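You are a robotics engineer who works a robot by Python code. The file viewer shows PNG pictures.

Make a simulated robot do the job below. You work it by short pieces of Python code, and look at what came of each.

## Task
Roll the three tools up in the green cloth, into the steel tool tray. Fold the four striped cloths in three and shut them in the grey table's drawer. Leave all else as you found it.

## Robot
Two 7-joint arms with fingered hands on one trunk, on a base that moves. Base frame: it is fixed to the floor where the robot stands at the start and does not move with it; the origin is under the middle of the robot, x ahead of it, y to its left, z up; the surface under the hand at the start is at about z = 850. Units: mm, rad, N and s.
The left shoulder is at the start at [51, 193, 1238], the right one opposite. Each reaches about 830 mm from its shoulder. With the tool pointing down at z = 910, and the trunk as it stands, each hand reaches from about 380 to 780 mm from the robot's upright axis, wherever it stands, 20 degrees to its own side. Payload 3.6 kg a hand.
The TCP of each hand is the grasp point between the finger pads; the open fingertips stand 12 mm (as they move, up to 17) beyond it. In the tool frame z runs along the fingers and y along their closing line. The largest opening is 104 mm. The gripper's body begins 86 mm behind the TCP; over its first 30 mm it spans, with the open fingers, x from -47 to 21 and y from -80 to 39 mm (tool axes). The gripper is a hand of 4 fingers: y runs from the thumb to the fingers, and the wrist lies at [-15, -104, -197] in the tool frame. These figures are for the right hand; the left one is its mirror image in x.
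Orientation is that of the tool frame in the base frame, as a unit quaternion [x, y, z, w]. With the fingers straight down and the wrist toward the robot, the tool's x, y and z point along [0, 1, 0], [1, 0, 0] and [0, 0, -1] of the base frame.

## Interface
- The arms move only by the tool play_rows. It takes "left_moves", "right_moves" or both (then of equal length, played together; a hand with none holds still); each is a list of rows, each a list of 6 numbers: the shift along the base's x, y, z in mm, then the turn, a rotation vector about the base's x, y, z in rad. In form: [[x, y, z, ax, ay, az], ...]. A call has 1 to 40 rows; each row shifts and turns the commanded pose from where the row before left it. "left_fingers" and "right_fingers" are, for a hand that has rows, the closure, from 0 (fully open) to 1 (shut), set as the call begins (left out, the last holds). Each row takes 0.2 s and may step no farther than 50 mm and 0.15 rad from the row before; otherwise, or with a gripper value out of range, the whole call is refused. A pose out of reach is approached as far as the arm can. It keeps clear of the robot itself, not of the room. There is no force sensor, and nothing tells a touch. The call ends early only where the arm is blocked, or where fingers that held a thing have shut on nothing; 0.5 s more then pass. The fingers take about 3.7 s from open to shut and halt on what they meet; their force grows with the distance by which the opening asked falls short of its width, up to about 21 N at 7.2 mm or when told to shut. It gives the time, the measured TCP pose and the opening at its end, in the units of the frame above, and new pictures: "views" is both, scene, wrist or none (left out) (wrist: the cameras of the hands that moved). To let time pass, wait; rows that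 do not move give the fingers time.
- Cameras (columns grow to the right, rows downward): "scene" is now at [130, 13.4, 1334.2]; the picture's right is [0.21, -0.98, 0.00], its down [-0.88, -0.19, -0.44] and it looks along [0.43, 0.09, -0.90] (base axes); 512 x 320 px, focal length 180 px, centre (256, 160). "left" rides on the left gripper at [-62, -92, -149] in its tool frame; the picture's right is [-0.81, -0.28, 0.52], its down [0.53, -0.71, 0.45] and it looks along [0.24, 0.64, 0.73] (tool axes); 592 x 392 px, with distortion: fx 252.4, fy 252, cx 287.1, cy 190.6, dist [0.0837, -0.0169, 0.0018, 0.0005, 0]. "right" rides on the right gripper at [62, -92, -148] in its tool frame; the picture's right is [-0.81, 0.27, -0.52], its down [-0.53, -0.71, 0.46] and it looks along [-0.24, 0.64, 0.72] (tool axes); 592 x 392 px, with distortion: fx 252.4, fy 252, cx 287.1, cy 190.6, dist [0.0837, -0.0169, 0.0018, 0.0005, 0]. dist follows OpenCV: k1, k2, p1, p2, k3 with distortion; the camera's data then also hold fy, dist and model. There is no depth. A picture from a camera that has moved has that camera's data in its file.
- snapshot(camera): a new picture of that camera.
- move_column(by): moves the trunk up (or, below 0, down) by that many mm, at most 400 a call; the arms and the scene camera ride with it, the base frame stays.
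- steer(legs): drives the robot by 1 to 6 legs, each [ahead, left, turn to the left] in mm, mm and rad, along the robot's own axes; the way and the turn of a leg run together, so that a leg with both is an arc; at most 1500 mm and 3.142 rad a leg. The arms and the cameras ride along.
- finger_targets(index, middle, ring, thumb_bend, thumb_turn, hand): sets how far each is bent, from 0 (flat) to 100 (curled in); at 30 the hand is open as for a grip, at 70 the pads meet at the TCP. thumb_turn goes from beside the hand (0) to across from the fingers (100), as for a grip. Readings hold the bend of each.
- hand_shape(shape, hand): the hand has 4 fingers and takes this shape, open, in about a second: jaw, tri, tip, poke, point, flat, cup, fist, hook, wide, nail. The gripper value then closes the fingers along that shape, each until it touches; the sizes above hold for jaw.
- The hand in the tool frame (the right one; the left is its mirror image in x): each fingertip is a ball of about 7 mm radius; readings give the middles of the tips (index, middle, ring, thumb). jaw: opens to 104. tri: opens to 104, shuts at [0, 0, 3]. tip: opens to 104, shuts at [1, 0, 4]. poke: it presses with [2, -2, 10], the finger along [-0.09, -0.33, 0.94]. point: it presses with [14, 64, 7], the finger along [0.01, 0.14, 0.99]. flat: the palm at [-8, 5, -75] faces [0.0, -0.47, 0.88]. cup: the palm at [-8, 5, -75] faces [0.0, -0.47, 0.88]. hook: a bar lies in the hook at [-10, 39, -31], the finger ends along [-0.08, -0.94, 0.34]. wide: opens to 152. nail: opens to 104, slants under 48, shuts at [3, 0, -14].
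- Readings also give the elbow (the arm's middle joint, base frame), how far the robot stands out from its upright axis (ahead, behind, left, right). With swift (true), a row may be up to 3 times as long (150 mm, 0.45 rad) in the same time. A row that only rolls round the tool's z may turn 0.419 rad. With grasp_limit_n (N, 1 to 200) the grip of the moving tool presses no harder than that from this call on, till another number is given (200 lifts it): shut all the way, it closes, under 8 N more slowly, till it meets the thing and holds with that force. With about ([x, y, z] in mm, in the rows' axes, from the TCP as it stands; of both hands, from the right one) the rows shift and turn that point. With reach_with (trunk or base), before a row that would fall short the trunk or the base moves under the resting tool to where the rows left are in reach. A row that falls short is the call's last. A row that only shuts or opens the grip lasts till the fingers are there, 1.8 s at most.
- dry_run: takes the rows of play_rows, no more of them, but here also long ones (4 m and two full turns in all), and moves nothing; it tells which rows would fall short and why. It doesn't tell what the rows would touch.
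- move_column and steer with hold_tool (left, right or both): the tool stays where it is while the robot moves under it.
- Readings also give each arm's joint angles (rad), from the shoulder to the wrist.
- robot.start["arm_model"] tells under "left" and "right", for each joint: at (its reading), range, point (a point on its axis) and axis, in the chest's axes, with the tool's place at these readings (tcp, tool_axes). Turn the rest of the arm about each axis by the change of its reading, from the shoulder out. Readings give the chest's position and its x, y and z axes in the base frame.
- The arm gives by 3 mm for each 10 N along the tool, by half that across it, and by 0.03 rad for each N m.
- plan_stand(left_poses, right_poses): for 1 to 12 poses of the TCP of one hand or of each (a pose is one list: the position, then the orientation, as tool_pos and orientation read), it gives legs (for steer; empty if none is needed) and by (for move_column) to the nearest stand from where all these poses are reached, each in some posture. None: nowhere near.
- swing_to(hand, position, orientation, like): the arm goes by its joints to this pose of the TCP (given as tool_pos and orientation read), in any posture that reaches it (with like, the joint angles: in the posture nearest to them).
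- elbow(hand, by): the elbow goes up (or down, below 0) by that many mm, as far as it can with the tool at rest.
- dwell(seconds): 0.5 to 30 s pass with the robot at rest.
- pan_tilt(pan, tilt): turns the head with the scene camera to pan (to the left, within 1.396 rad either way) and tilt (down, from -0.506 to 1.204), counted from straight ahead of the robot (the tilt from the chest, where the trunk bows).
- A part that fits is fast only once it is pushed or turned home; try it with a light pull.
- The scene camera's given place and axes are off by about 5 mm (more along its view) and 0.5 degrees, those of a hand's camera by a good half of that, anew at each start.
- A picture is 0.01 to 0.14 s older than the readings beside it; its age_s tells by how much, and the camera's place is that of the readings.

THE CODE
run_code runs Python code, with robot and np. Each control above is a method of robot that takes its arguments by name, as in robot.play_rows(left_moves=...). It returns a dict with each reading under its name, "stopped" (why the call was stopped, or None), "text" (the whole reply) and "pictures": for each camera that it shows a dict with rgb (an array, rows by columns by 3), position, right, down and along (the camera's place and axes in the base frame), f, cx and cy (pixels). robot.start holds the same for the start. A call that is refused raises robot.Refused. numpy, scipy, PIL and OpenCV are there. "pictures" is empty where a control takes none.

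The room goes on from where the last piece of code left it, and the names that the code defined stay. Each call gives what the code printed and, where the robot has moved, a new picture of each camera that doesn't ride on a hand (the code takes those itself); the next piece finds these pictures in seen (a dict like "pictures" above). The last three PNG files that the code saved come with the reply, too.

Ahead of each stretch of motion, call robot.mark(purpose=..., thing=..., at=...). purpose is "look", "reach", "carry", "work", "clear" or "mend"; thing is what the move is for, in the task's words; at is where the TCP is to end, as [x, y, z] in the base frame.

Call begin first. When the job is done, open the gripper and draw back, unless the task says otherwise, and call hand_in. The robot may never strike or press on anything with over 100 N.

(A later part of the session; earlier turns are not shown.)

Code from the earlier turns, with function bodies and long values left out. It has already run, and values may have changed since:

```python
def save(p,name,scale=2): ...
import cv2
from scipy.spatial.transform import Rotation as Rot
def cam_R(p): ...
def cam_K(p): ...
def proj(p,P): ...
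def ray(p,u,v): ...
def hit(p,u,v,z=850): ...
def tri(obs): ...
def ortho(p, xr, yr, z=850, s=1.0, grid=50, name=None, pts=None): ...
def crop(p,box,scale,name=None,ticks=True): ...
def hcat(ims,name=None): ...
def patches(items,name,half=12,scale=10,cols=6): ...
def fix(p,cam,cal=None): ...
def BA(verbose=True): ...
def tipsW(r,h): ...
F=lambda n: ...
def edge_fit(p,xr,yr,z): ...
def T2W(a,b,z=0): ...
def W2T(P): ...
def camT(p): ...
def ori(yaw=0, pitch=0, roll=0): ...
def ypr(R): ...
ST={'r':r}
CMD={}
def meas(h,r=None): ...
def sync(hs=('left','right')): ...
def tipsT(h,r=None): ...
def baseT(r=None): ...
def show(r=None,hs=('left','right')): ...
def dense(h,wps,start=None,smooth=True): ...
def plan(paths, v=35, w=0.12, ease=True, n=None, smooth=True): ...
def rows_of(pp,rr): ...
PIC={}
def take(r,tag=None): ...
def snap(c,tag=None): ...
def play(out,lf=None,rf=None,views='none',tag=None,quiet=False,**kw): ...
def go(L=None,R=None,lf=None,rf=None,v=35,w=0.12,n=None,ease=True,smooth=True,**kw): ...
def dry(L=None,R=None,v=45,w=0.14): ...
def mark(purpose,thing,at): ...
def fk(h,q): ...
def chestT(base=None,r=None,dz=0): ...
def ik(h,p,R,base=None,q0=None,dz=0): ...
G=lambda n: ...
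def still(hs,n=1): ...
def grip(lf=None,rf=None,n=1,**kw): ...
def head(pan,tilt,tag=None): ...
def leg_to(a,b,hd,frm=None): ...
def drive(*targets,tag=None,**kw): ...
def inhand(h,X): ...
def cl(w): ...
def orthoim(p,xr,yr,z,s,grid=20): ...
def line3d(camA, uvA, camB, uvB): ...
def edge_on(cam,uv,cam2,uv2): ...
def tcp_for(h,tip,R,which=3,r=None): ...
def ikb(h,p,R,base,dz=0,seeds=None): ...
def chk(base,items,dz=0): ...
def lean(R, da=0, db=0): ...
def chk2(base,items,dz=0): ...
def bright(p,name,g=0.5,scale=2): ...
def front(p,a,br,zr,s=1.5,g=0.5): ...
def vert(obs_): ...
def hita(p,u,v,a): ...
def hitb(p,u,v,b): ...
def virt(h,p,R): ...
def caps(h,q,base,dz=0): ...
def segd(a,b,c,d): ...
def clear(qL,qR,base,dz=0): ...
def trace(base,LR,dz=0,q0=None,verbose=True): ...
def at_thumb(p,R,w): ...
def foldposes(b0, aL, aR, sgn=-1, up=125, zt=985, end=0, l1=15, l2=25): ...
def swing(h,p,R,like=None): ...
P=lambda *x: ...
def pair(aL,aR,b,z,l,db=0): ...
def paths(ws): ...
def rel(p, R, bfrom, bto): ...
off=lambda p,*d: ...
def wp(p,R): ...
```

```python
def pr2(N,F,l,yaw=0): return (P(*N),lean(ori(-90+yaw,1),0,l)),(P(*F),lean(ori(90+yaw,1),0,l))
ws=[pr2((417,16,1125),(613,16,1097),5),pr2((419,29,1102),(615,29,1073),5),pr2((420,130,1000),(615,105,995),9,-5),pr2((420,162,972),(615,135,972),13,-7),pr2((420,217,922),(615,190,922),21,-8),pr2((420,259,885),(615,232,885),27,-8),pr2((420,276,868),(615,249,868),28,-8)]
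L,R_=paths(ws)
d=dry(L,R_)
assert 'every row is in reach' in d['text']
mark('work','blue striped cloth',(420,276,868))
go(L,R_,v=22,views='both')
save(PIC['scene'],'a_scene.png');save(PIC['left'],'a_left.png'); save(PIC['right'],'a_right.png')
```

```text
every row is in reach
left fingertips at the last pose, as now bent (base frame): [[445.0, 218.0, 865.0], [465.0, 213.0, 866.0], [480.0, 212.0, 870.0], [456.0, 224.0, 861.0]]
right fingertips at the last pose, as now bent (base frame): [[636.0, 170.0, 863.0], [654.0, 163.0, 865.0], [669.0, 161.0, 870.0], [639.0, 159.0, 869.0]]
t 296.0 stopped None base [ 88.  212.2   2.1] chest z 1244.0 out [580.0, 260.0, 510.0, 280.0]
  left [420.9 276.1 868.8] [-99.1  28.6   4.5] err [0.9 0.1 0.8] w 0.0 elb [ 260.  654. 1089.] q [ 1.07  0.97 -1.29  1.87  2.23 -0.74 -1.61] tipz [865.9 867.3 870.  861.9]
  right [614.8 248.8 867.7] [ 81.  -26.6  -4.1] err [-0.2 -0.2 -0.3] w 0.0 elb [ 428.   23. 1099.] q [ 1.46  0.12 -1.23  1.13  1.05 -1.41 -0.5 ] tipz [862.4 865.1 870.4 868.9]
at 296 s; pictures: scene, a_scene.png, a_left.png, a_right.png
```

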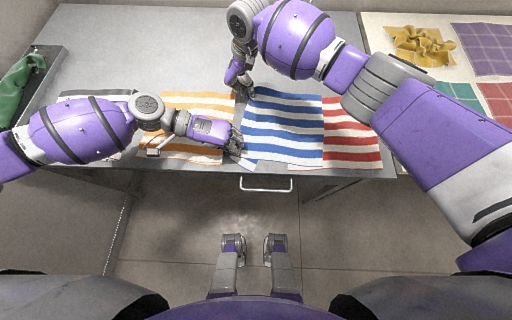

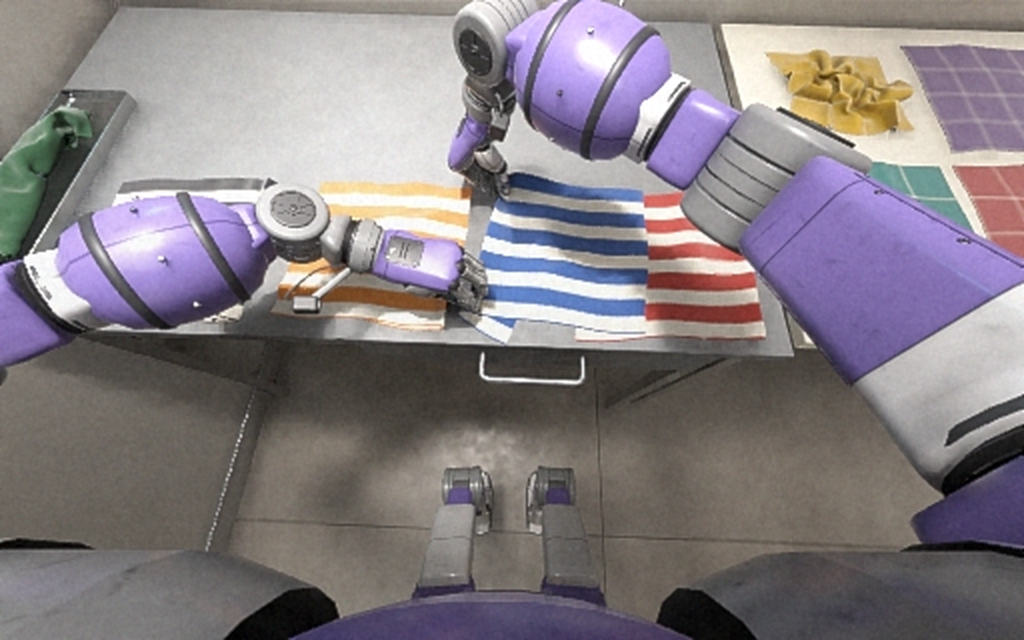

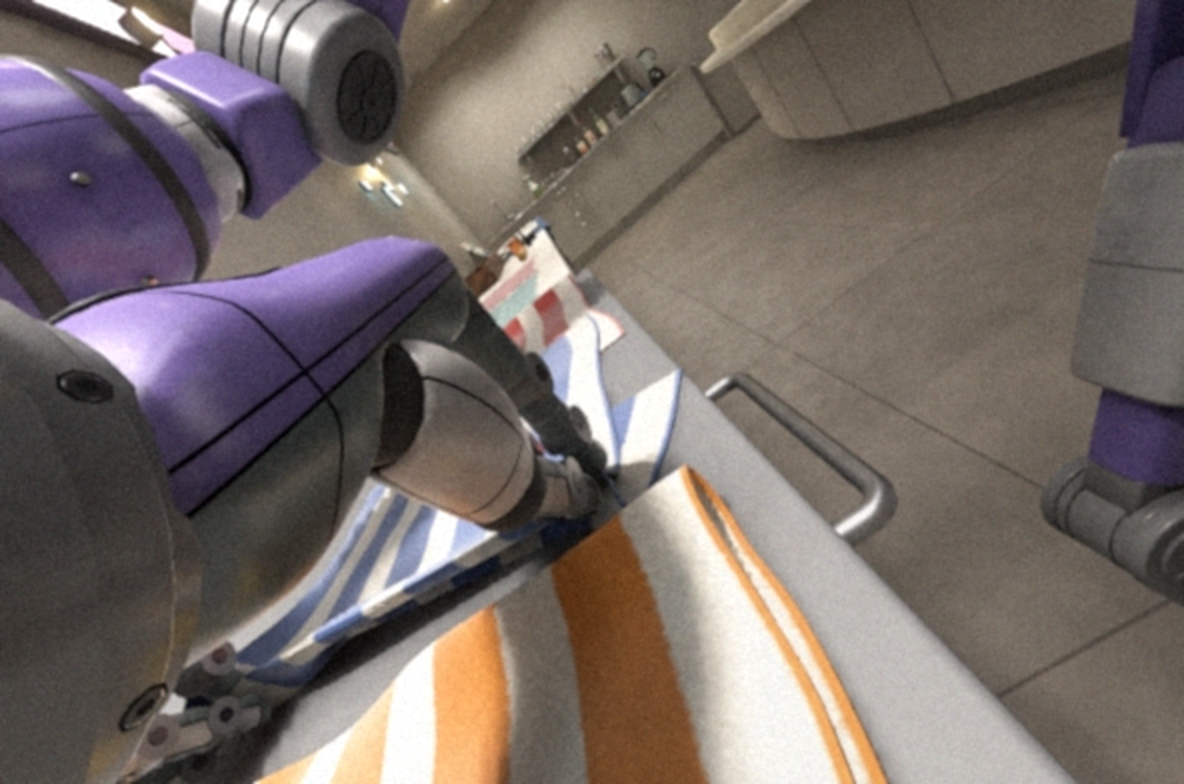

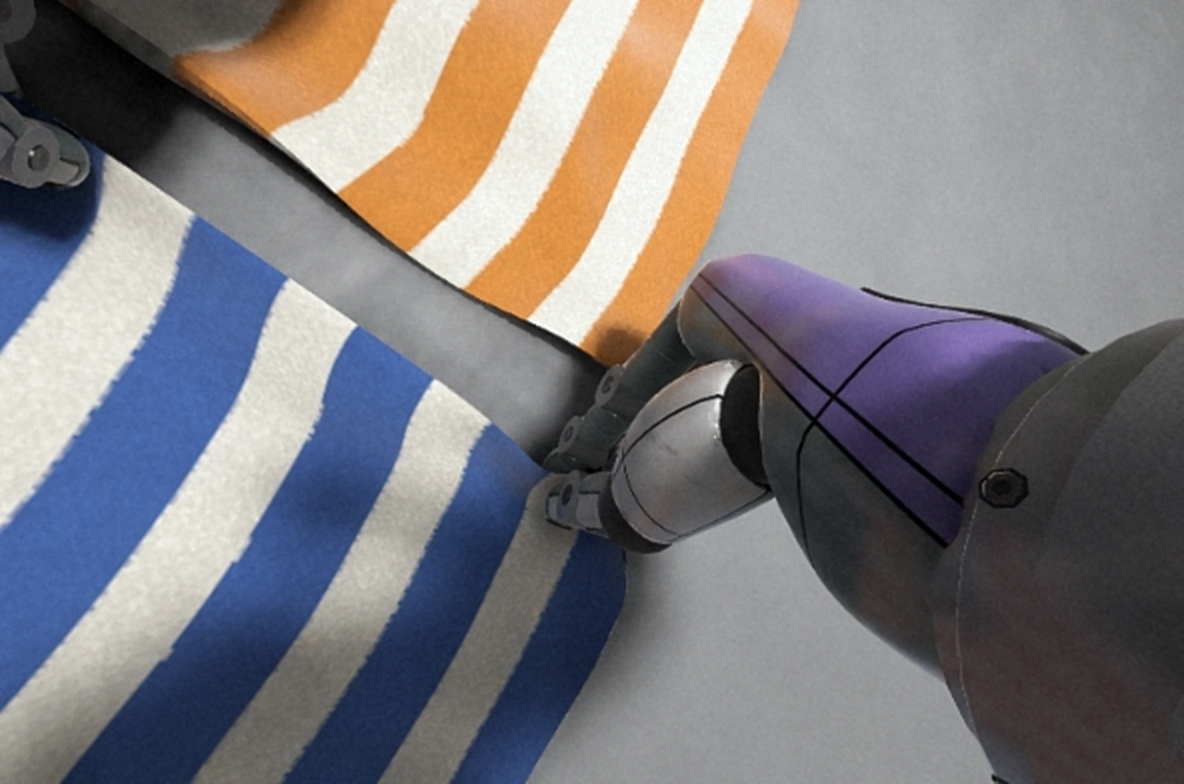

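```python
mark('clear','blue striped cloth',(420,280,930))
grip(cl(22),cl(22),n=1,quiet=True)
ws=[pr2((418,292,888),(613,265,888),26,-8),pr2((415,285,935),(612,262,935),3,-3)]
L,R_=paths(ws)
go(L,R_,lf=cl(46),rf=cl(46),v=25,views='both')
hcat([orthoim(PIC[c],(340,680),(0,340),853,1.3,20) for c in ['scene','left','right']],'o1.png');
save(PIC['left'],'a_left.png'); save(PIC['right'],'a_right.png')
```

```text
t 299.8 stopped None base [ 88.  212.2   2.1] chest z 1244.1 out [590.0, 260.0, 500.0, 340.0]
  left [415.3 283.7 935.1] [-93.1   4.    0.3] err [ 0.3 -1.3  0.1] w 46.5 elb [ 307.  658. 1158.] q [ 1.52  0.98 -1.5   2.21  1.59 -0.85 -0.58] tipz [933.4 933.2 937.6 930.3]
  right [612.4 261.7 935. ] [86.9 -2.1 -0.2] err [ 0.4 -0.3  0. ] w 46.5 elb [ 417.  -36. 1091.] q [ 1.39  0.3  -1.    1.35  1.33 -1.3  -0.67] tipz [930.3 929.7 933.9 933. ]
at 300 s; pictures: scene, o1.png, a_left.png, a_right.png
```

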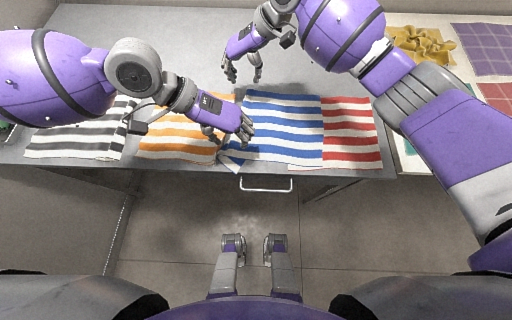

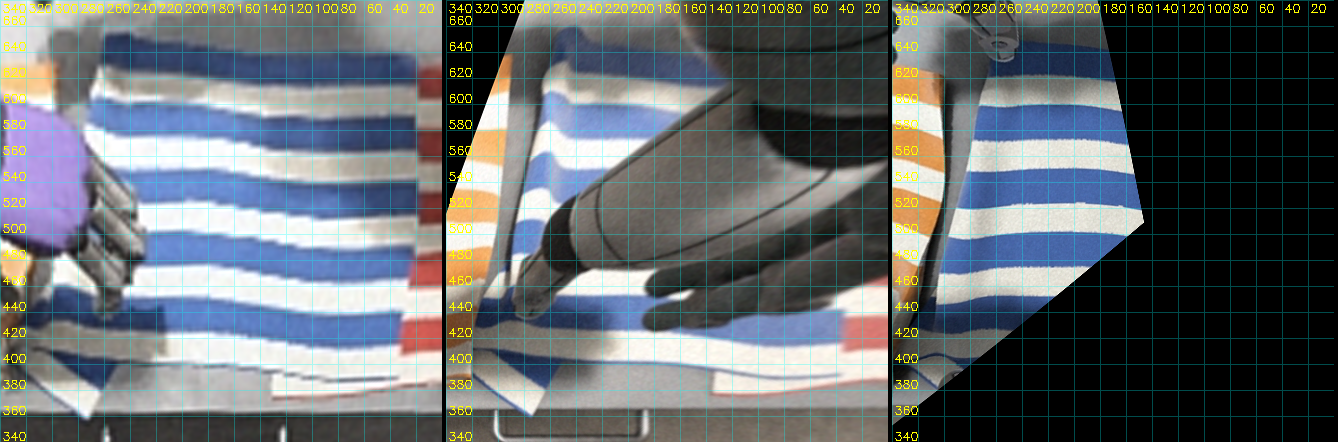

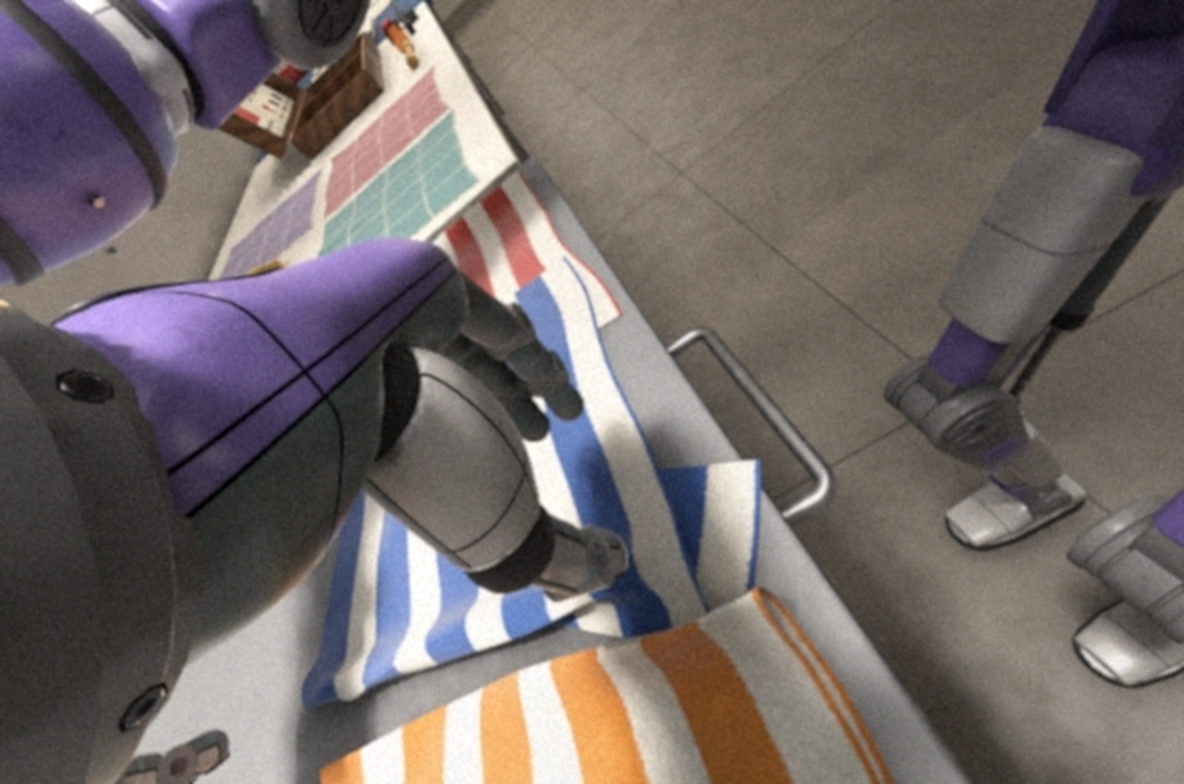

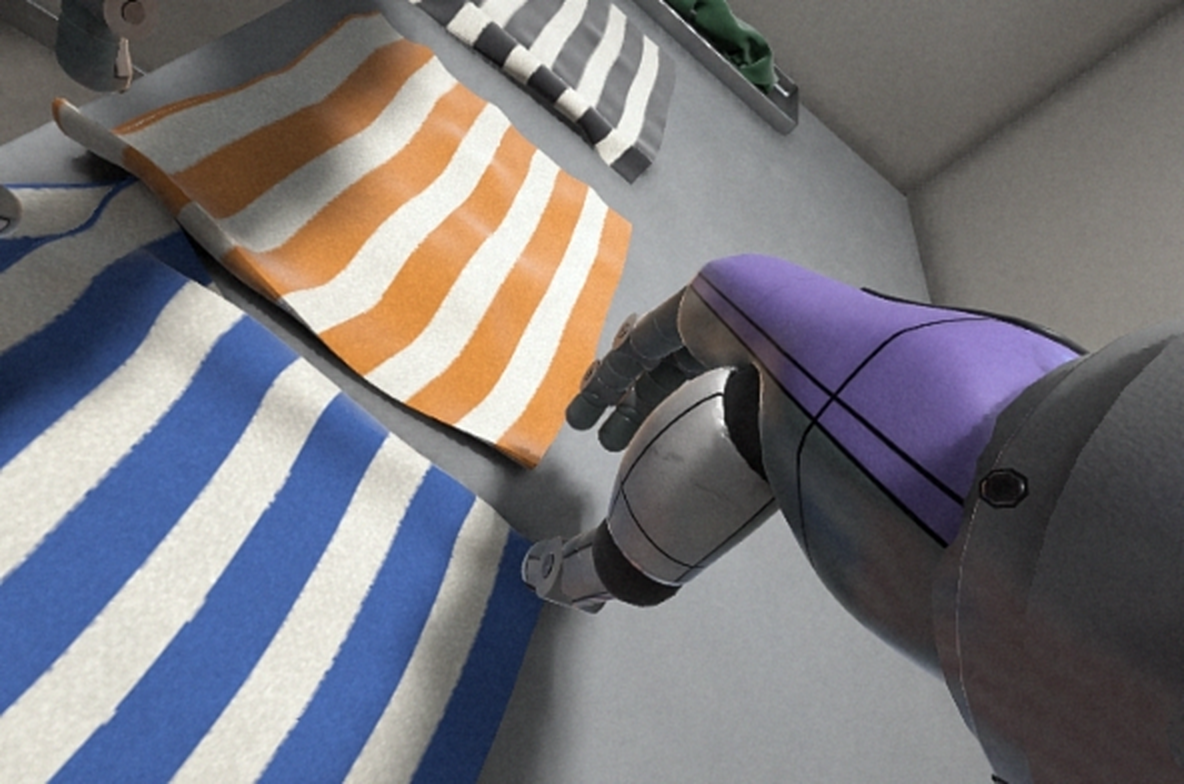

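```python
crop(PIC['scene'],(220,160,320,200),9,'c1.png')
for l,s in [((410,243),(241,190)),((351,165),(292,191))]:
    print(tri([(PIC['left'],*l),(PIC['scene'],*s)]))
B=(-130,430,0)
Lr=rel(*CMD['left'],baseT(),B);print(Lr[0],rel(*CMD['right'],baseT(),B)[0])
for pit in (40,50,60):
    print(pit)
    q0={h:np.array(ST['r'][h+'_joint angles']) for h in('left','right')}
    trace(B,[(Lr,(P(a,185,761),ori(0,pit))) for a in (339,339,230,120,10,-40)],q0=q0)
```

```text
(array([336.134, 261.438, 759.838]), [4.347678802571394, 1.4405026075143137])
(array([335.723, 101.197, 757.155]), [0.06268616348651262, 0.038791455859443914])
[199.434 490.682 935.   ] [395.448 460.41  935.   ]
40
  l e0 q[ 1.2  0.9 -1.1  2.2  1.5 -1.1 -0.6] r e0 q[ 0.1  0.2  0.   1.6  0.7 -0.  -0.5] hands 235 fing/cam body 96 Rfore table -69 Rwrist maxb 911
  l e0 q[ 1.   0.9 -0.9  2.2  1.4 -1.2 -0.6] r e0 q[ 0.1  0.2  0.   1.6  0.5 -0.  -0.3] hands 235 fing/cam body 96 Rfore table -69 Rwrist maxb 897
  l e0 q[ 0.9  0.8 -0.7  2.2  1.4 -1.3 -0.6] r e0 q[-0.3  0.2  0.   1.8  0.4  0.1 -0.2] hands 265 fing/cam body 97 Rfore table -69 Rwrist maxb 883
  l e0 q[ 0.8  0.7 -0.7  2.2  1.4 -1.4 -0.6] r e0 q[-0.6  0.2  0.   1.9  0.3  0.4 -0.1] hands 281 upper/upper body 85 Rbulb table -69 Rwrist maxb 873
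  l e0 q[ 0.8  0.7 -0.6  2.2  1.4 -1.4 -0.6] r e0 q[-0.8  0.2  0.   1.8  0.3  0.7 -0.1] hands 281 upper/upper body 93 Rbulb table -69 Rwrist maxb 865
  l e0 q[ 0.8  0.7 -0.6  2.2  1.3 -1.5 -0.6] r e0 q[-0.9  0.2  0.   1.7  0.3  0.9 -0. ] hands 281 upper/upper body 102 Rbulb table -69 Rwrist maxb 860
50
  l e0 q[ 1.2  0.9 -1.1  2.2  1.5 -1.1 -0.6] r e0 q[ 0.1  0.4 -0.2  1.5  0.8  0.4 -0.4] hands 250 fing/cam body 137 Rfore table -97 Rwrist maxb 911
  l e0 q[ 1.   0.9 -0.9  2.2  1.4 -1.2 -0.6] r e0 q[ 0.1  0.3 -0.1  1.5  0.6  0.3 -0.3] hands 250 fing/cam body 120 Rfore table -97 Rwrist maxb 897
  l e0 q[ 0.9  0.8 -0.7  2.2  1.4 -1.3 -0.6] r e0 q[-0.2  0.3 -0.1  1.7  0.4  0.5 -0.2] hands 281 upper/upper body 110 Rfore table -97 Rwrist maxb 883
  l e0 q[ 0.8  0.7 -0.7  2.2  1.4 -1.4 -0.6] r e0 q[-0.5  0.3 -0.   1.7  0.4  0.7 -0.1] hands 281 upper/upper body 96 Rbulb table -97 Rwrist maxb 873
  l e0 q[ 0.8  0.7 -0.6  2.2  1.4 -1.4 -0.6] r e0 q[-0.7  0.3 -0.   1.6  0.3  1.  -0.1] hands 281 upper/upper body 101 Rbulb table -97 Rwrist maxb 865
  l e0 q[ 0.8  0.7 -0.6  2.2  1.3 -1.5 -0.6] r e0 q[-0.8  0.3 -0.1  1.5  0.3  1.1 -0.1] hands 281 upper/upper body 109 Rbulb table -97 Rwrist maxb 860
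60
  l e0 q[ 1.2  0.9 -1.1  2.2  1.5 -1.1 -0.6] r e0 q[ 0.2  0.4 -0.4  1.3  0.8  0.7 -0.3] hands 268 fing/cam body 154 Rfore table -133 Rwrist maxb 911
  l e0 q[ 1.   0.9 -0.9  2.2  1.4 -1.2 -0.6] r e0 q[ 0.2  0.3 -0.3  1.3  0.6  0.7 -0.2] hands 268 fing/cam body 134 Rfore table -133 Rwrist maxb 897
  l e0 q[ 0.9  0.8 -0.7  2.2  1.4 -1.3 -0.6] r e0 q[-0.2  0.3 -0.2  1.5  0.5  0.8 -0.2] hands 281 upper/upper body 119 Rfore table -133 Rwrist maxb 883
  l e0 q[ 0.8  0.7 -0.7  2.2  1.4 -1.4 -0.6] r e0 q[-0.4  0.3 -0.1  1.5  0.4  1.  -0.1] hands 281 upper/upper body 109 Rbulb table -133 Rwrist maxb 873
  l e0 q[ 0.8  0.7 -0.6  2.2  1.4 -1.4 -0.6] r e0 q[-0.6  0.3 -0.1  1.4  0.3  1.3 -0.1] hands 281 upper/upper body 110 Rbulb table -133 Rwrist maxb 865
  l e0 q[ 0.8  0.7 -0.6  2.2  1.3 -1.5 -0.6] r e0 q[-0.6  0.3 -0.1  1.3  0.3  1.4 -0.1] hands 281 upper/upper body 117 Rbulb table -133 Rwrist maxb 860
at 300 s; pictures: c1.png
```

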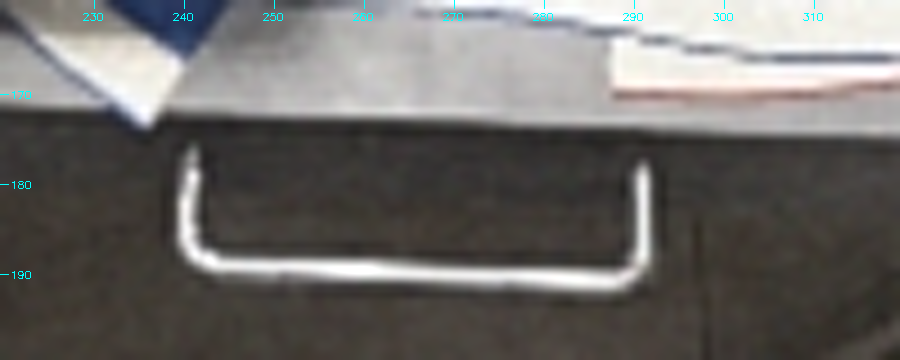

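```python
RH=ori(0,55)
bar=P(337,183,759)
mark('reach','drawer',bar)
drive((-135,425,0))
pre=bar-RH.apply([0,0,62])
q0=np.array(ST['r']['right_joint angles'])
q1,e,pts=ik('right',pre,RH,None,[0.0,0.35,-0.2,1.5,0.4,0.6,-0.15]);print(pre,q1.round(2),e)
c,A=chestT()
for t in np.linspace(0,1,11):
    q=q0+(q1-q0)*t;tp,Rm,pp=fk('right',q);Rw=Rot.from_matrix(A@Rm);tp=A@tp+c
    print(tp.round(0),ypr(Rw).round(0),'fing',(tp+Rw.apply([-28,30,5])).round(0),clear(ST['r']['left_joint angles'],q,None)[:2])
```

```text
t 302.7 stopped None base [-137.1  423.8   -0.3] chest z 1244.1 out [590.0, 260.0, 500.0, 340.0]
  left [191.7 481.9 935.2] [-95.4   4.    0.2] err [0. 0. 0.] w 46.5 elb [  98.  860. 1158.] q [ 1.52  0.98 -1.5   2.21  1.59 -0.85 -0.58] tipz [933.5 933.3 937.7 930.4]
  right [387.8 451.8 935. ] [84.6 -2.  -0.2] err [0. 0. 0.] w 46.5 elb [ 181.  162. 1091.] q [ 1.39  0.3  -1.    1.35  1.33 -1.3  -0.67] tipz [930.3 929.8 933.9 933. ]
[286.213 183.    794.562] [-0.08  0.27 -0.07  1.67  0.45  0.42 -0.21] 0.0010008212622362482
[387. 452. 935.] [85. -2. -0.] fing [418. 479. 929.] ('hands 112 palm/cam', 'body 176 Lcam')
[396. 471. 911.] [76.  7. -1.] fing [430. 494. 910.] ('hands 86 palm/cam', 'body 176 Lcam')
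[405. 479. 890.] [67. 15.  0.] fing [443. 496. 893.] ('hands 72 palm/cam', 'body 176 Lcam')
[414. 473. 871.] [57. 22.  2.] fing [454. 483. 877.] ('hands 70 palm/cam', 'body 176 Lcam')
[420. 454. 853.] [46. 28.  4.] fing [461. 457. 861.] ('hands 79 palm/cam', 'body 176 Lcam')
[421. 423. 835.] [35. 33.  6.] fing [461. 418. 845.] ('hands 94 fing/cam', 'body 173 Rfore')
[414. 382. 818.] [24. 38.  8.] fing [452. 369. 829.] ('hands 111 fing/cam', 'body 153 Rfore')
[397. 334. 803.] [14. 42.  9.] fing [431. 315. 816.] ('hands 136 fing/cam', 'body 136 Rfore')
[369. 282. 793.] [ 6. 46.  8.] fing [399. 258. 808.] ('hands 167 fing/cam', 'body 121 Rfore')
[332. 230. 790.] [ 1. 50.  5.] fing [357. 203. 808.] ('hands 204 fing/cam', 'body 112 Rfore')
[286. 183. 795.] [ 0. 55.  0.] fing [307. 155. 816.] ('hands 244 fing/cam', 'body 108 Rfore')
at 303 s; pictures: scene
```

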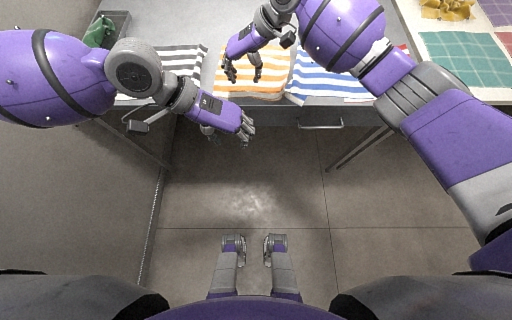

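```python
R_=[(P(330,330,925),ori(48,10)),(P(280,215,870),ori(10,35)),(pre,RH)]
d=dry(None,R_+[(bar+RH.apply([0,0,6]),RH),(bar+RH.apply([0,0,6])+[-350,0,0],RH)])
print({k:v for k,v in d.items() if k not in('text','pictures')})
if 'every row is in reach' in d['text']:
    go(None,R_,rf=cl(32),w=0.13,views='both')
    save(PIC['right'],'a_right.png');save(PIC['scene'],'a_scene.png')
```

```text
every row is in reach
right fingertips at the last pose, as now bent (base frame): [[36.0, 185.0, 778.0], [34.0, 168.0, 778.0], [29.0, 152.0, 781.0], [-1.0, 184.0, 728.0]]
{'stopped': None, 'every row is in reach': '', 'right fingertips at the last pose, as now bent (base frame)': [[36.0, 185.0, 778.0], [34.0, 168.0, 778.0], [29.0, 152.0, 781.0], [-1.0, 184.0, 728.0]]}
t 307.2 stopped None base [-137.2  423.9   -0.3] chest z 1243.5 out [450.0, 260.0, 500.0, 330.0]
  right [285.1 182.6 794.4] [ 0.1 54.8 -0.2] err [-1.1 -0.4 -0.2] w 31.4 elb [-194.  222.  942.] q [-0.07  0.02  0.18  1.68 -0.41  0.4   0.48] tipz [811.  811.  813.7 772.9]
at 307 s; pictures: scene, a_right.png, a_scene.png
```

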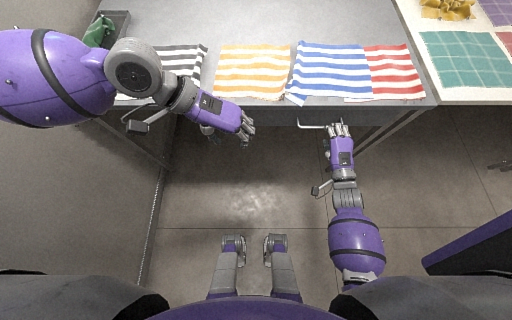

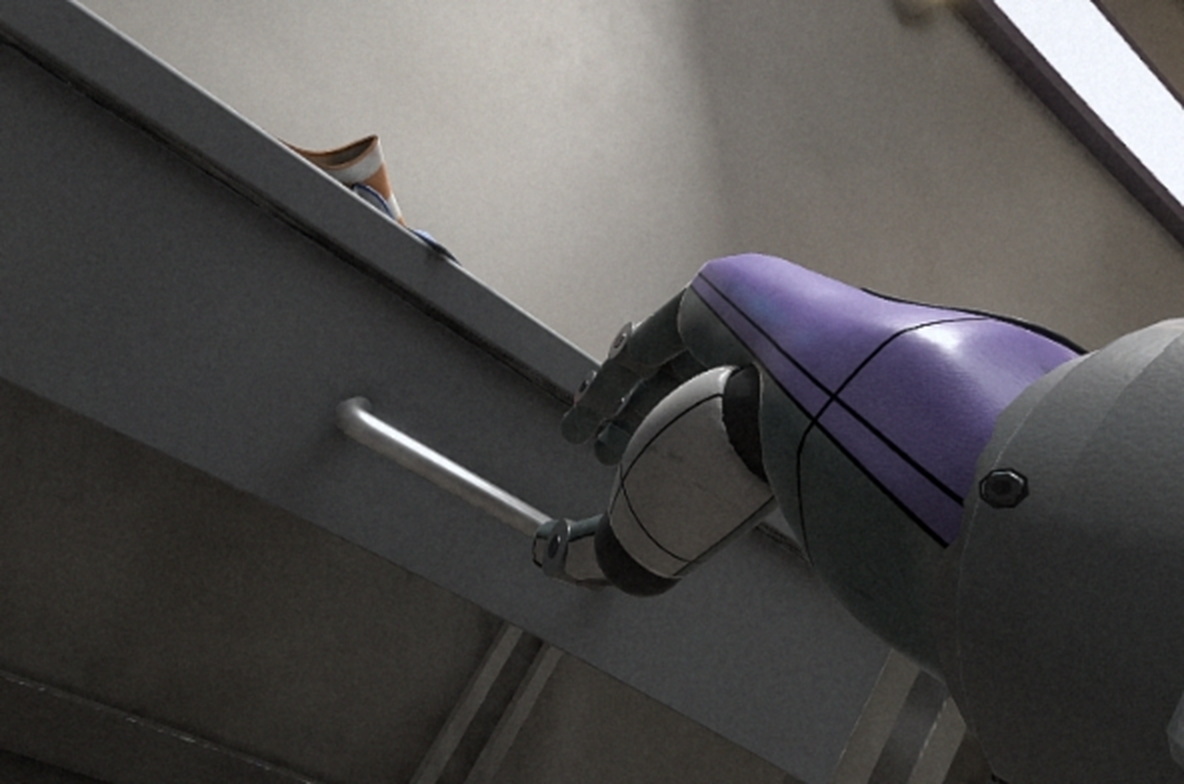

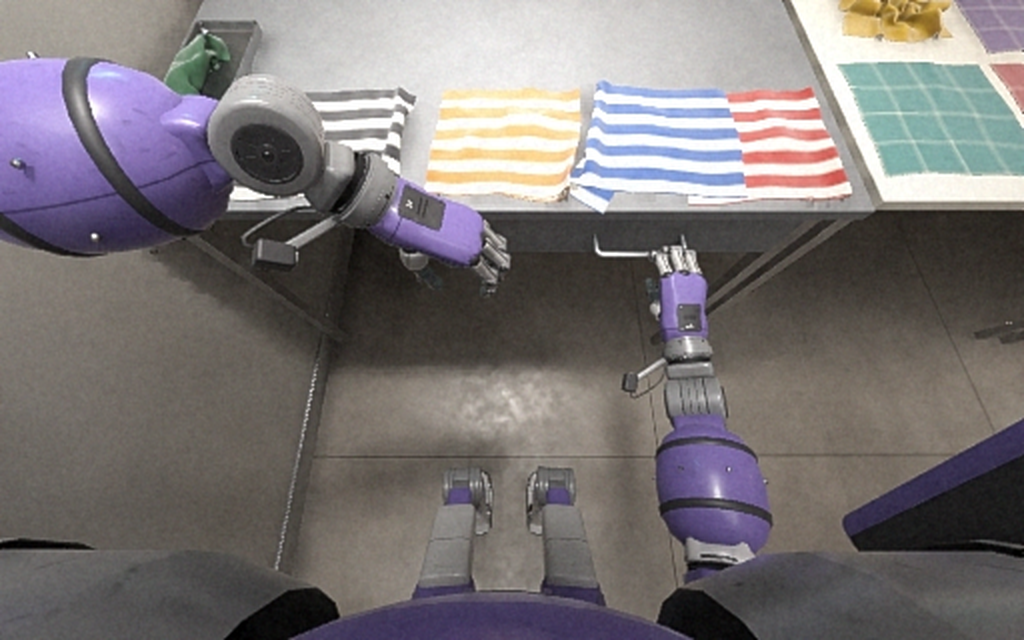

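```python
def ray(p,u,v):
    o=np.array(p['position']);d=hit(p,u,v,o[2]-100)-o
    return o,d/np.linalg.norm(d)
def line_az(obs):
    A=[];y=[]
    for p,u,v in obs:
        o,d=ray(p,u,v);n=np.array([-d[2],d[0]]);n/=np.linalg.norm(n);A.append(n);y.append(n@o[[0,2]])
    return np.linalg.lstsq(np.array(A),np.array(y),rcond=None)[0]
crop(PIC['right'],(160,190,300,290),6,'c1.png');crop(PIC['scene'],(290,105,350,140),12,'c2.png')
print(line_az([(PIC['right'],200,222),(PIC['right'],255,253),(PIC['scene'],305,127),(PIC['scene'],320,127.3)]))
```

```text
Traceback (most recent call last):
  File "code120", line 3, in ray
    o=np.array(p['position']);d=hit(p,u,v,o[2]-100)-o
                                ~~~^^^^^^^^^^^^^^^^
  File "code2", line 27, in hit
    d=ray(p,u,v);o=np.array(p['position']);return o+d*(z-o[2])/d[2]
  File "code120", line 3, in ray
    o=np.array(p['position']);d=hit(p,u,v,o[2]-100)-o
                                ~~~^^^^^^^^^^^^^^^^
  File "code2", line 27, in hit
    d=ray(p,u,v);o=np.array(p['position']);return o+d*(z-o[2])/d[2]
RecursionError: maximum recursion depth exceeded
at 307 s; pictures: c1.png, c2.png
```

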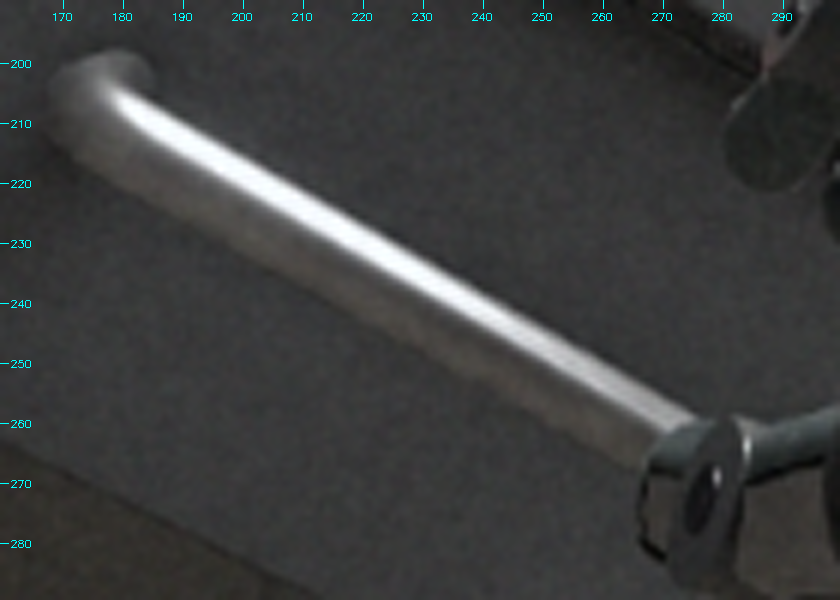

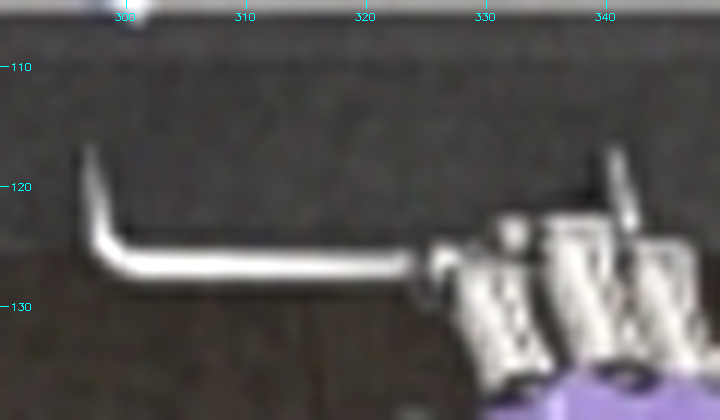

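```python
def ray(p,u,v):
    if 'dist' in p and p['dist'] is not None:
        q=cv2.undistortPoints(np.array([[[u,v]]],float),cam_K(p),np.array(p['dist']))[0,0]
    else: q=[(u-p['cx'])/p['f'],(v-p['cy'])/p['f']]
    d=cam_R(p).T@np.array([q[0],q[1],1.]); return d/np.linalg.norm(d)
def line_az(obs):
    A=[];y=[]
    for p,u,v in obs:
        o=np.array(p['position']);d=ray(p,u,v);n=np.array([-d[2],d[0]]);n/=np.linalg.norm(n);A.append(n);y.append(n@o[[0,2]])
    return np.linalg.lstsq(np.array(A),np.array(y),rcond=None)[0]
print(line_az([(PIC['right'],200,222),(PIC['right'],255,253),(PIC['scene'],305,126.3),(PIC['scene'],320,126.4)]))
print([hita(PIC['right'],u,v,337).round(1) for u,v in[(200,214.5),(200,230),(177,208)]])
print('panel top/bottom',[hita(PIC['right'],u,v,372).round(0) for u,v in[(100,78),(100,232)]],'top edge',[hita(PIC['right'],u,v,365).round(0) for u,v in[(100,42),(100,72)]])
```

```text
[337.376 765.425]
[array([337. , 243.7, 770.9]), array([337. , 236.5, 759.8]), array([337. , 261.9, 766.5])]
panel top/bottom [array([372., 374., 826.]), array([372., 305., 712.])] top edge [array([365., 385., 850.]), array([365., 373., 829.])]
at 307 s; pictures: none, as the robot has not moved
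```

```python
bar=P(337.4,186,765.4);gH=bar+RH.apply([0,0,5])
mark('reach','drawer',gH)
go(None,[(gH-RH.apply([0,0,28]),RH),(gH,RH)],v=18)
mark('work','drawer',gH+[-330,0,0])
grip(None,1,n=1)
go(None,[(gH+[-220,0,0],RH)],v=25,views='both')
save(PIC['scene'],'a_scene.png');save(PIC['right'],'a_right.png')
```

```text
t 308.7 stopped None base [-137.2  423.9   -0.3] chest z 1243.5 out [510.0, 260.0, 500.0, 320.0]
  right [340.7 185.1 762.9] [ 0.1 54.8 -0.2] err [-0.8 -0.9  0.4] w 31.4 elb [-131.  224.  926.] q [ 0.14  0.01  0.18  1.41 -0.41  0.46  0.43] tipz [779.5 779.5 782.2 741.4]
t 310.6 stopped None base [-137.2  423.9   -0.3] chest z 1243.4 out [500.0, 260.0, 500.0, 320.0]
  right [341.4 185.1 761.2] [ 0.1 54.7 -0.3] err [-0.1 -0.9 -1.3] w 0.0 elb [-131.  224.  926.] q [ 0.14  0.01  0.18  1.41 -0.41  0.46  0.43] tipz [761.1 760.7 764.2 752.2]
t 313.3 stopped None base [-137.2  423.9   -0.3] chest z 1243.8 out [420.0, 260.0, 500.0, 320.0]
  right [122.5 185.4 761.5] [ 0.1 55.  -0.2] err [ 1.  -0.6 -1. ] w 0.0 elb [-292.  219. 1000.] q [-0.43  0.03  0.16  1.64 -0.13  0.77  0.23] tipz [761.4 761.  764.7 752.5]
at 313 s; pictures: scene, a_scene.png, a_right.png
```

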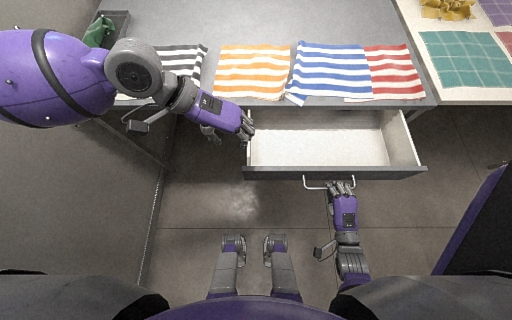

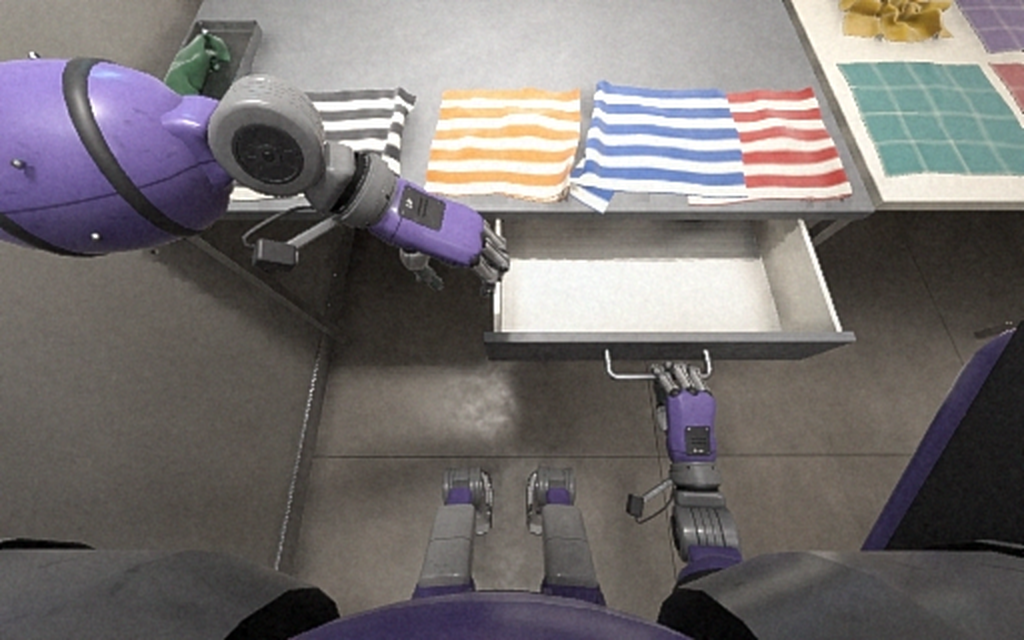

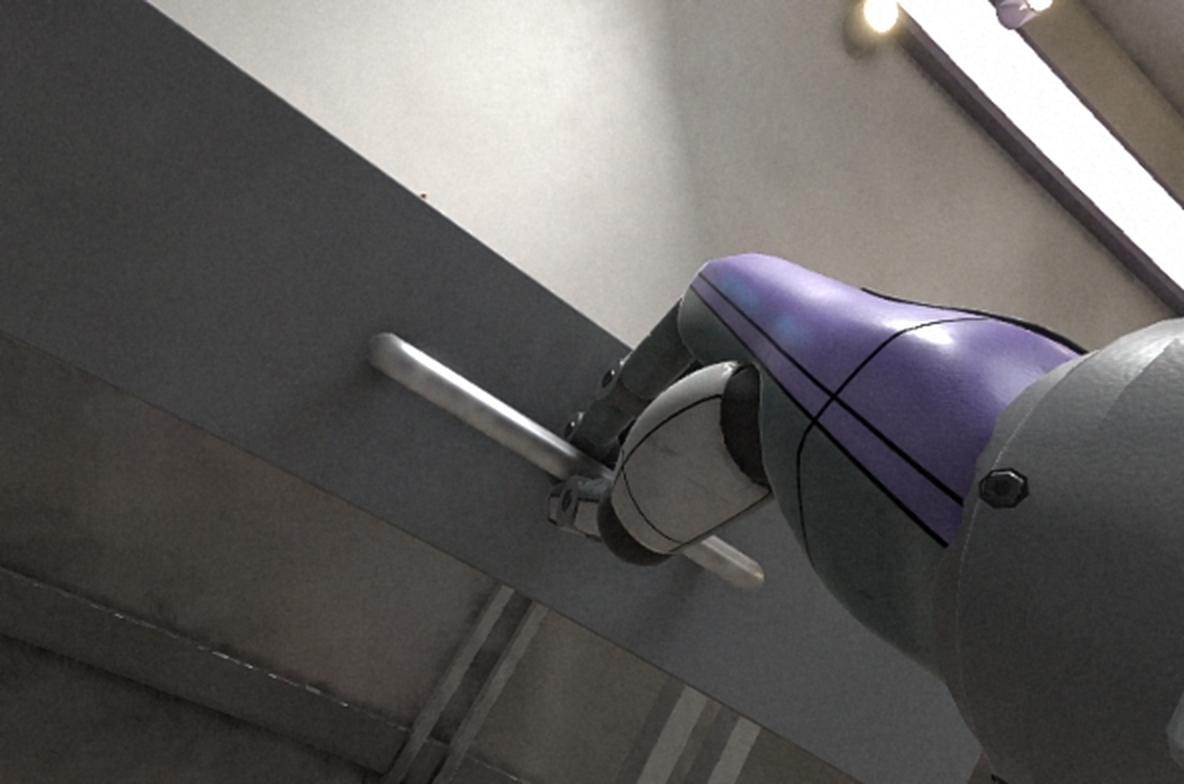

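```python
crop(PIC['scene'],(235,95,440,195),5,'c1.png')
p=PIC['scene']
for z in (715,725,735): print(z,[hit(p,u,v,z).round(0) for u,v in[(382,130),(390,165),(252,130),(252,165)]])
print([hit(p,u,v,822).round(0) for u,v in[(421,166),(400,110),(428,170),(243,170),(250,166)]])
snap('left');save(PIC['left'],'a_left.png')
```

```text
715 [array([352., -77., 715.]), array([207., -68., 715.]), array([352., 432., 715.]), array([208., 431., 715.])]
725 [array([346., -69., 725.]), array([203., -60., 725.]), array([346., 431., 725.]), array([204., 431., 725.])]
735 [array([340., -61., 735.]), array([200., -52., 735.]), array([341., 431., 735.]), array([201., 431., 735.])]
[array([166., -75., 822.]), array([366., -71., 822.]), array([153., -91., 822.]), array([154., 456., 822.]), array([167., 435., 822.])]
at 313 s; pictures: c1.png, a_left.png
```

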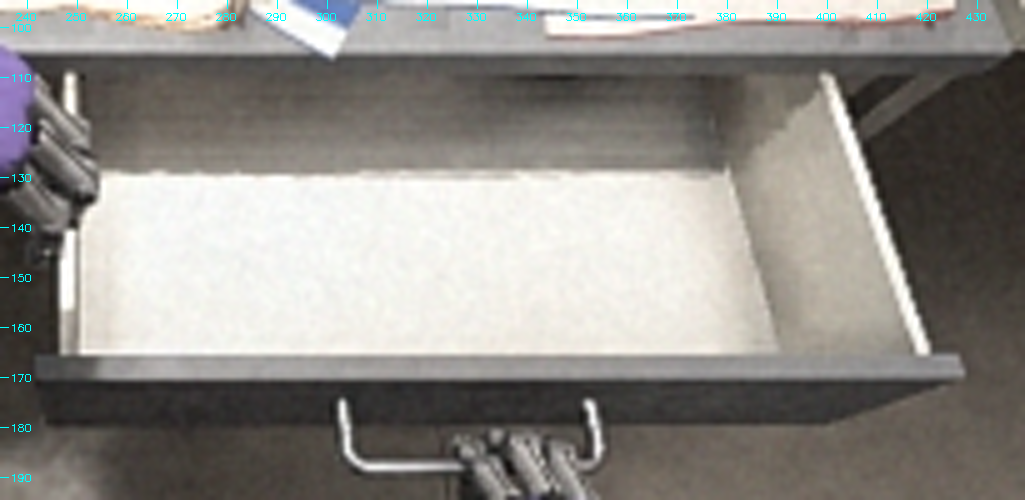

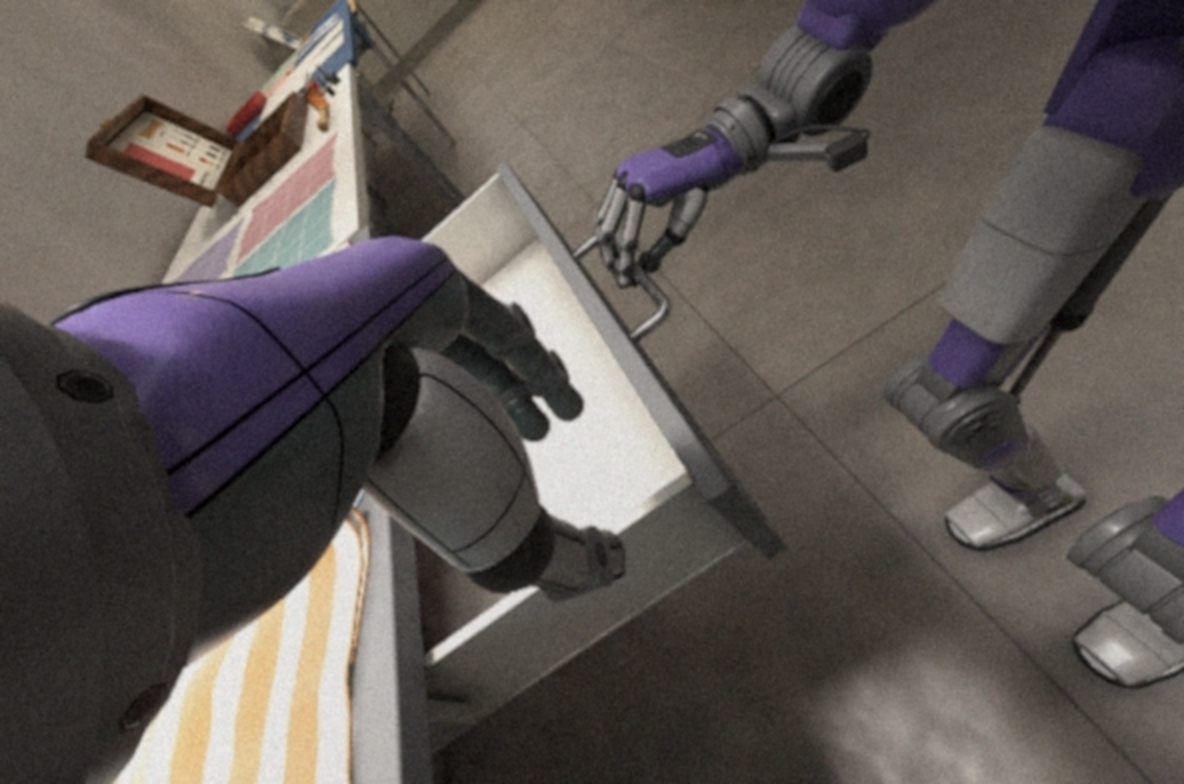

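```python
for ext in (260,295,325):
    r=go(None,[(gH+[-ext,0,0],RH)],n=3,ease=False,views='scene' if ext==325 else 'none')
    if meas('right')[0][0]-CMD['right'][0][0]>3: print('end stop near',ext);break
snap('scene');snap('left');crop(PIC['scene'],(225,95,470,235),4,'c1.png');save(PIC['left'],'a_left.png')
```

```text
t 314.3 stopped None base [-137.3  423.9   -0.3] chest z 1245.2 out [420.0, 260.0, 500.0, 320.0]
  right [ 82.8 185.3 761.5] [-0.  54.9  0.1] err [ 1.3 -0.7 -1. ] w 0.0 elb [-311.  191. 1021.] q [-0.52  0.13  0.06  1.62  0.08  0.87  0.08] tipz [761.4 761.  764.6 752.5]
t 315.3 stopped None base [-137.3  423.9   -0.3] chest z 1243.7 out [420.0, 260.0, 500.0, 320.0]
  right [ 47.6 185.4 761.6] [-0.  54.9  0.1] err [ 1.1 -0.6 -0.9] w 0.0 elb [-323.  177. 1037.] q [-0.59  0.18  0.01  1.6   0.17  0.97  0.01] tipz [761.5 761.1 764.7 752.6]
t 316.3 stopped None base [-137.3  423.9   -0.3] chest z 1243.8 out [420.0, 260.0, 500.0, 320.0]
  right [ 17.5 185.  761.8] [-0.1 55.   0.2] err [ 1.  -1.  -0.7] w 0.0 elb [-331.  167. 1050.] q [-0.64  0.22 -0.04  1.57  0.23  1.06 -0.04] tipz [762.1 761.3 764.  754. ]
at 316 s; pictures: scene, c1.png, a_left.png
```

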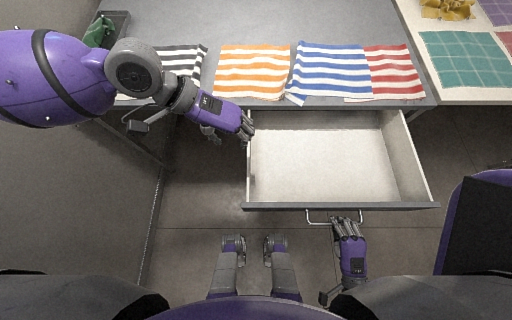

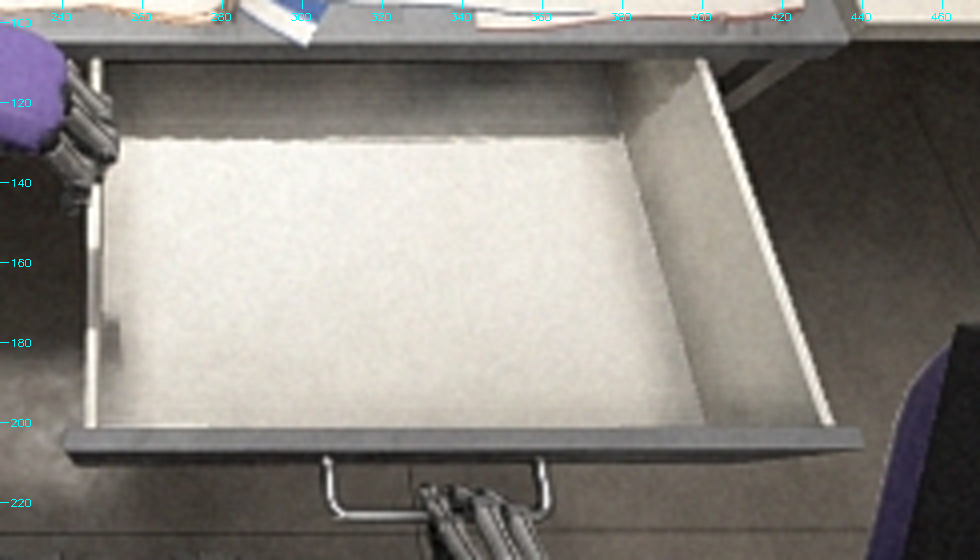

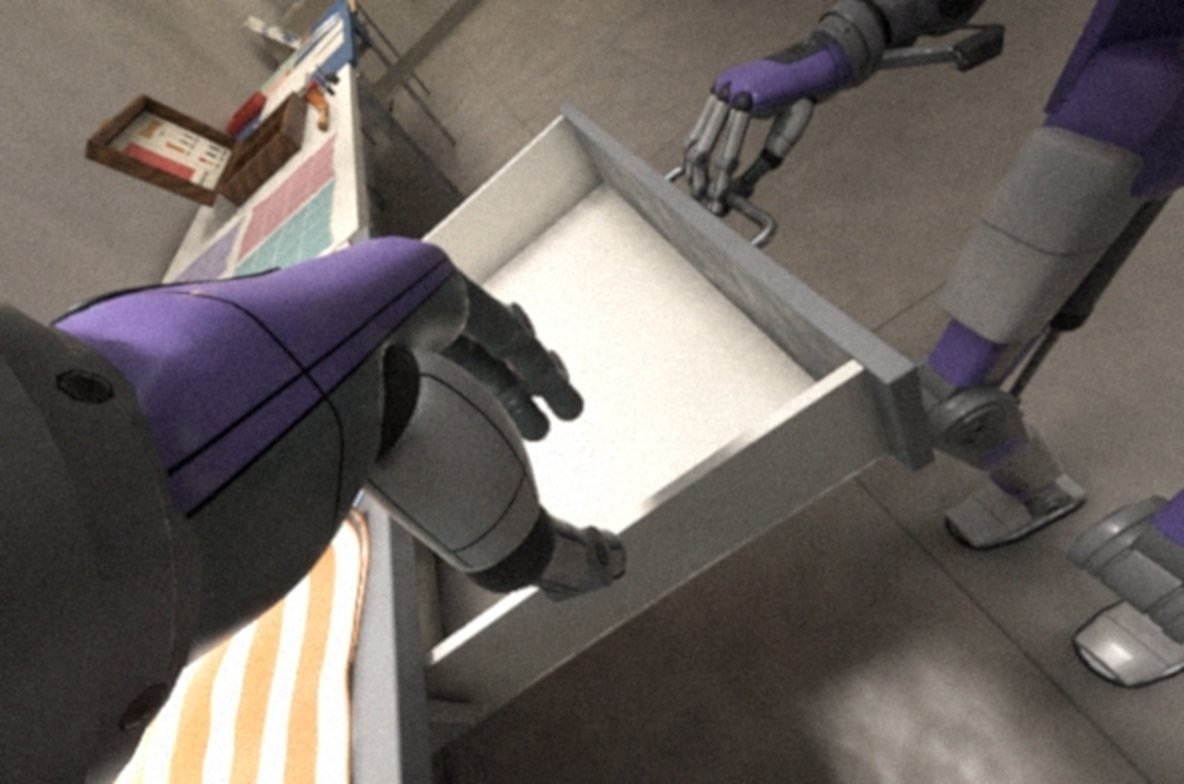

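```python
def line_bz(obs):
    A=[];y=[]
    for p,u,v in obs:
        o=np.array(p['position']);d=ray(p,u,v);n=np.array([-d[2],d[1]]);n/=np.linalg.norm(n);A.append(n);y.append(n@o[[1,2]])
    return np.linalg.lstsq(np.array(A),np.array(y),rcond=None)[0]
S,Lc=PIC['scene'],PIC['left']
print('right floor line',line_bz([(S,380.5,130),(S,400.5,200),(Lc,245,141),(Lc,303,93)]))
print('right top',line_bz([(S,400,111),(S,431,200),(Lc,281,58),(Lc,215,119)]))
print('left top',line_bz([(S,248.5,112),(S,247,198),(Lc,425,185),(Lc,330,252)]))
print('front floor',line_az([(Lc,310,98),(Lc,400,183)]), [hit(Lc,u,v,725).round(0) for u,v in[(310,98),(400,183),(303,93)]])
print('front top',[hit(S,u,v,822).round(0) for u,v in[(300,201),(300,206),(440,206),(241,207)]])
print('left floor',[hit(S,u,v,725).round(0) for u,v in[(251,140),(249,198)]])
ortho(S,(340,680),(280,900),853,1.6,20,'o1.png');
```

```text
right floor line [-81.907 700.944]
right top [-79.841 811.445]
left top [442.348 815.   ]
front floor [ 139.107 1073.984] [array([ 67.,   5., 725.]), array([ 66., 362., 725.]), array([ 71., -37., 725.])]
front top [array([ 64., 296., 822.]), array([ 50., 297., 822.]), array([ 49., -88., 822.]), array([ 48., 459., 822.])]
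left floor [array([304., 435., 725.]), array([ 88., 440., 725.])]
at 316 s; pictures: o1.png
```

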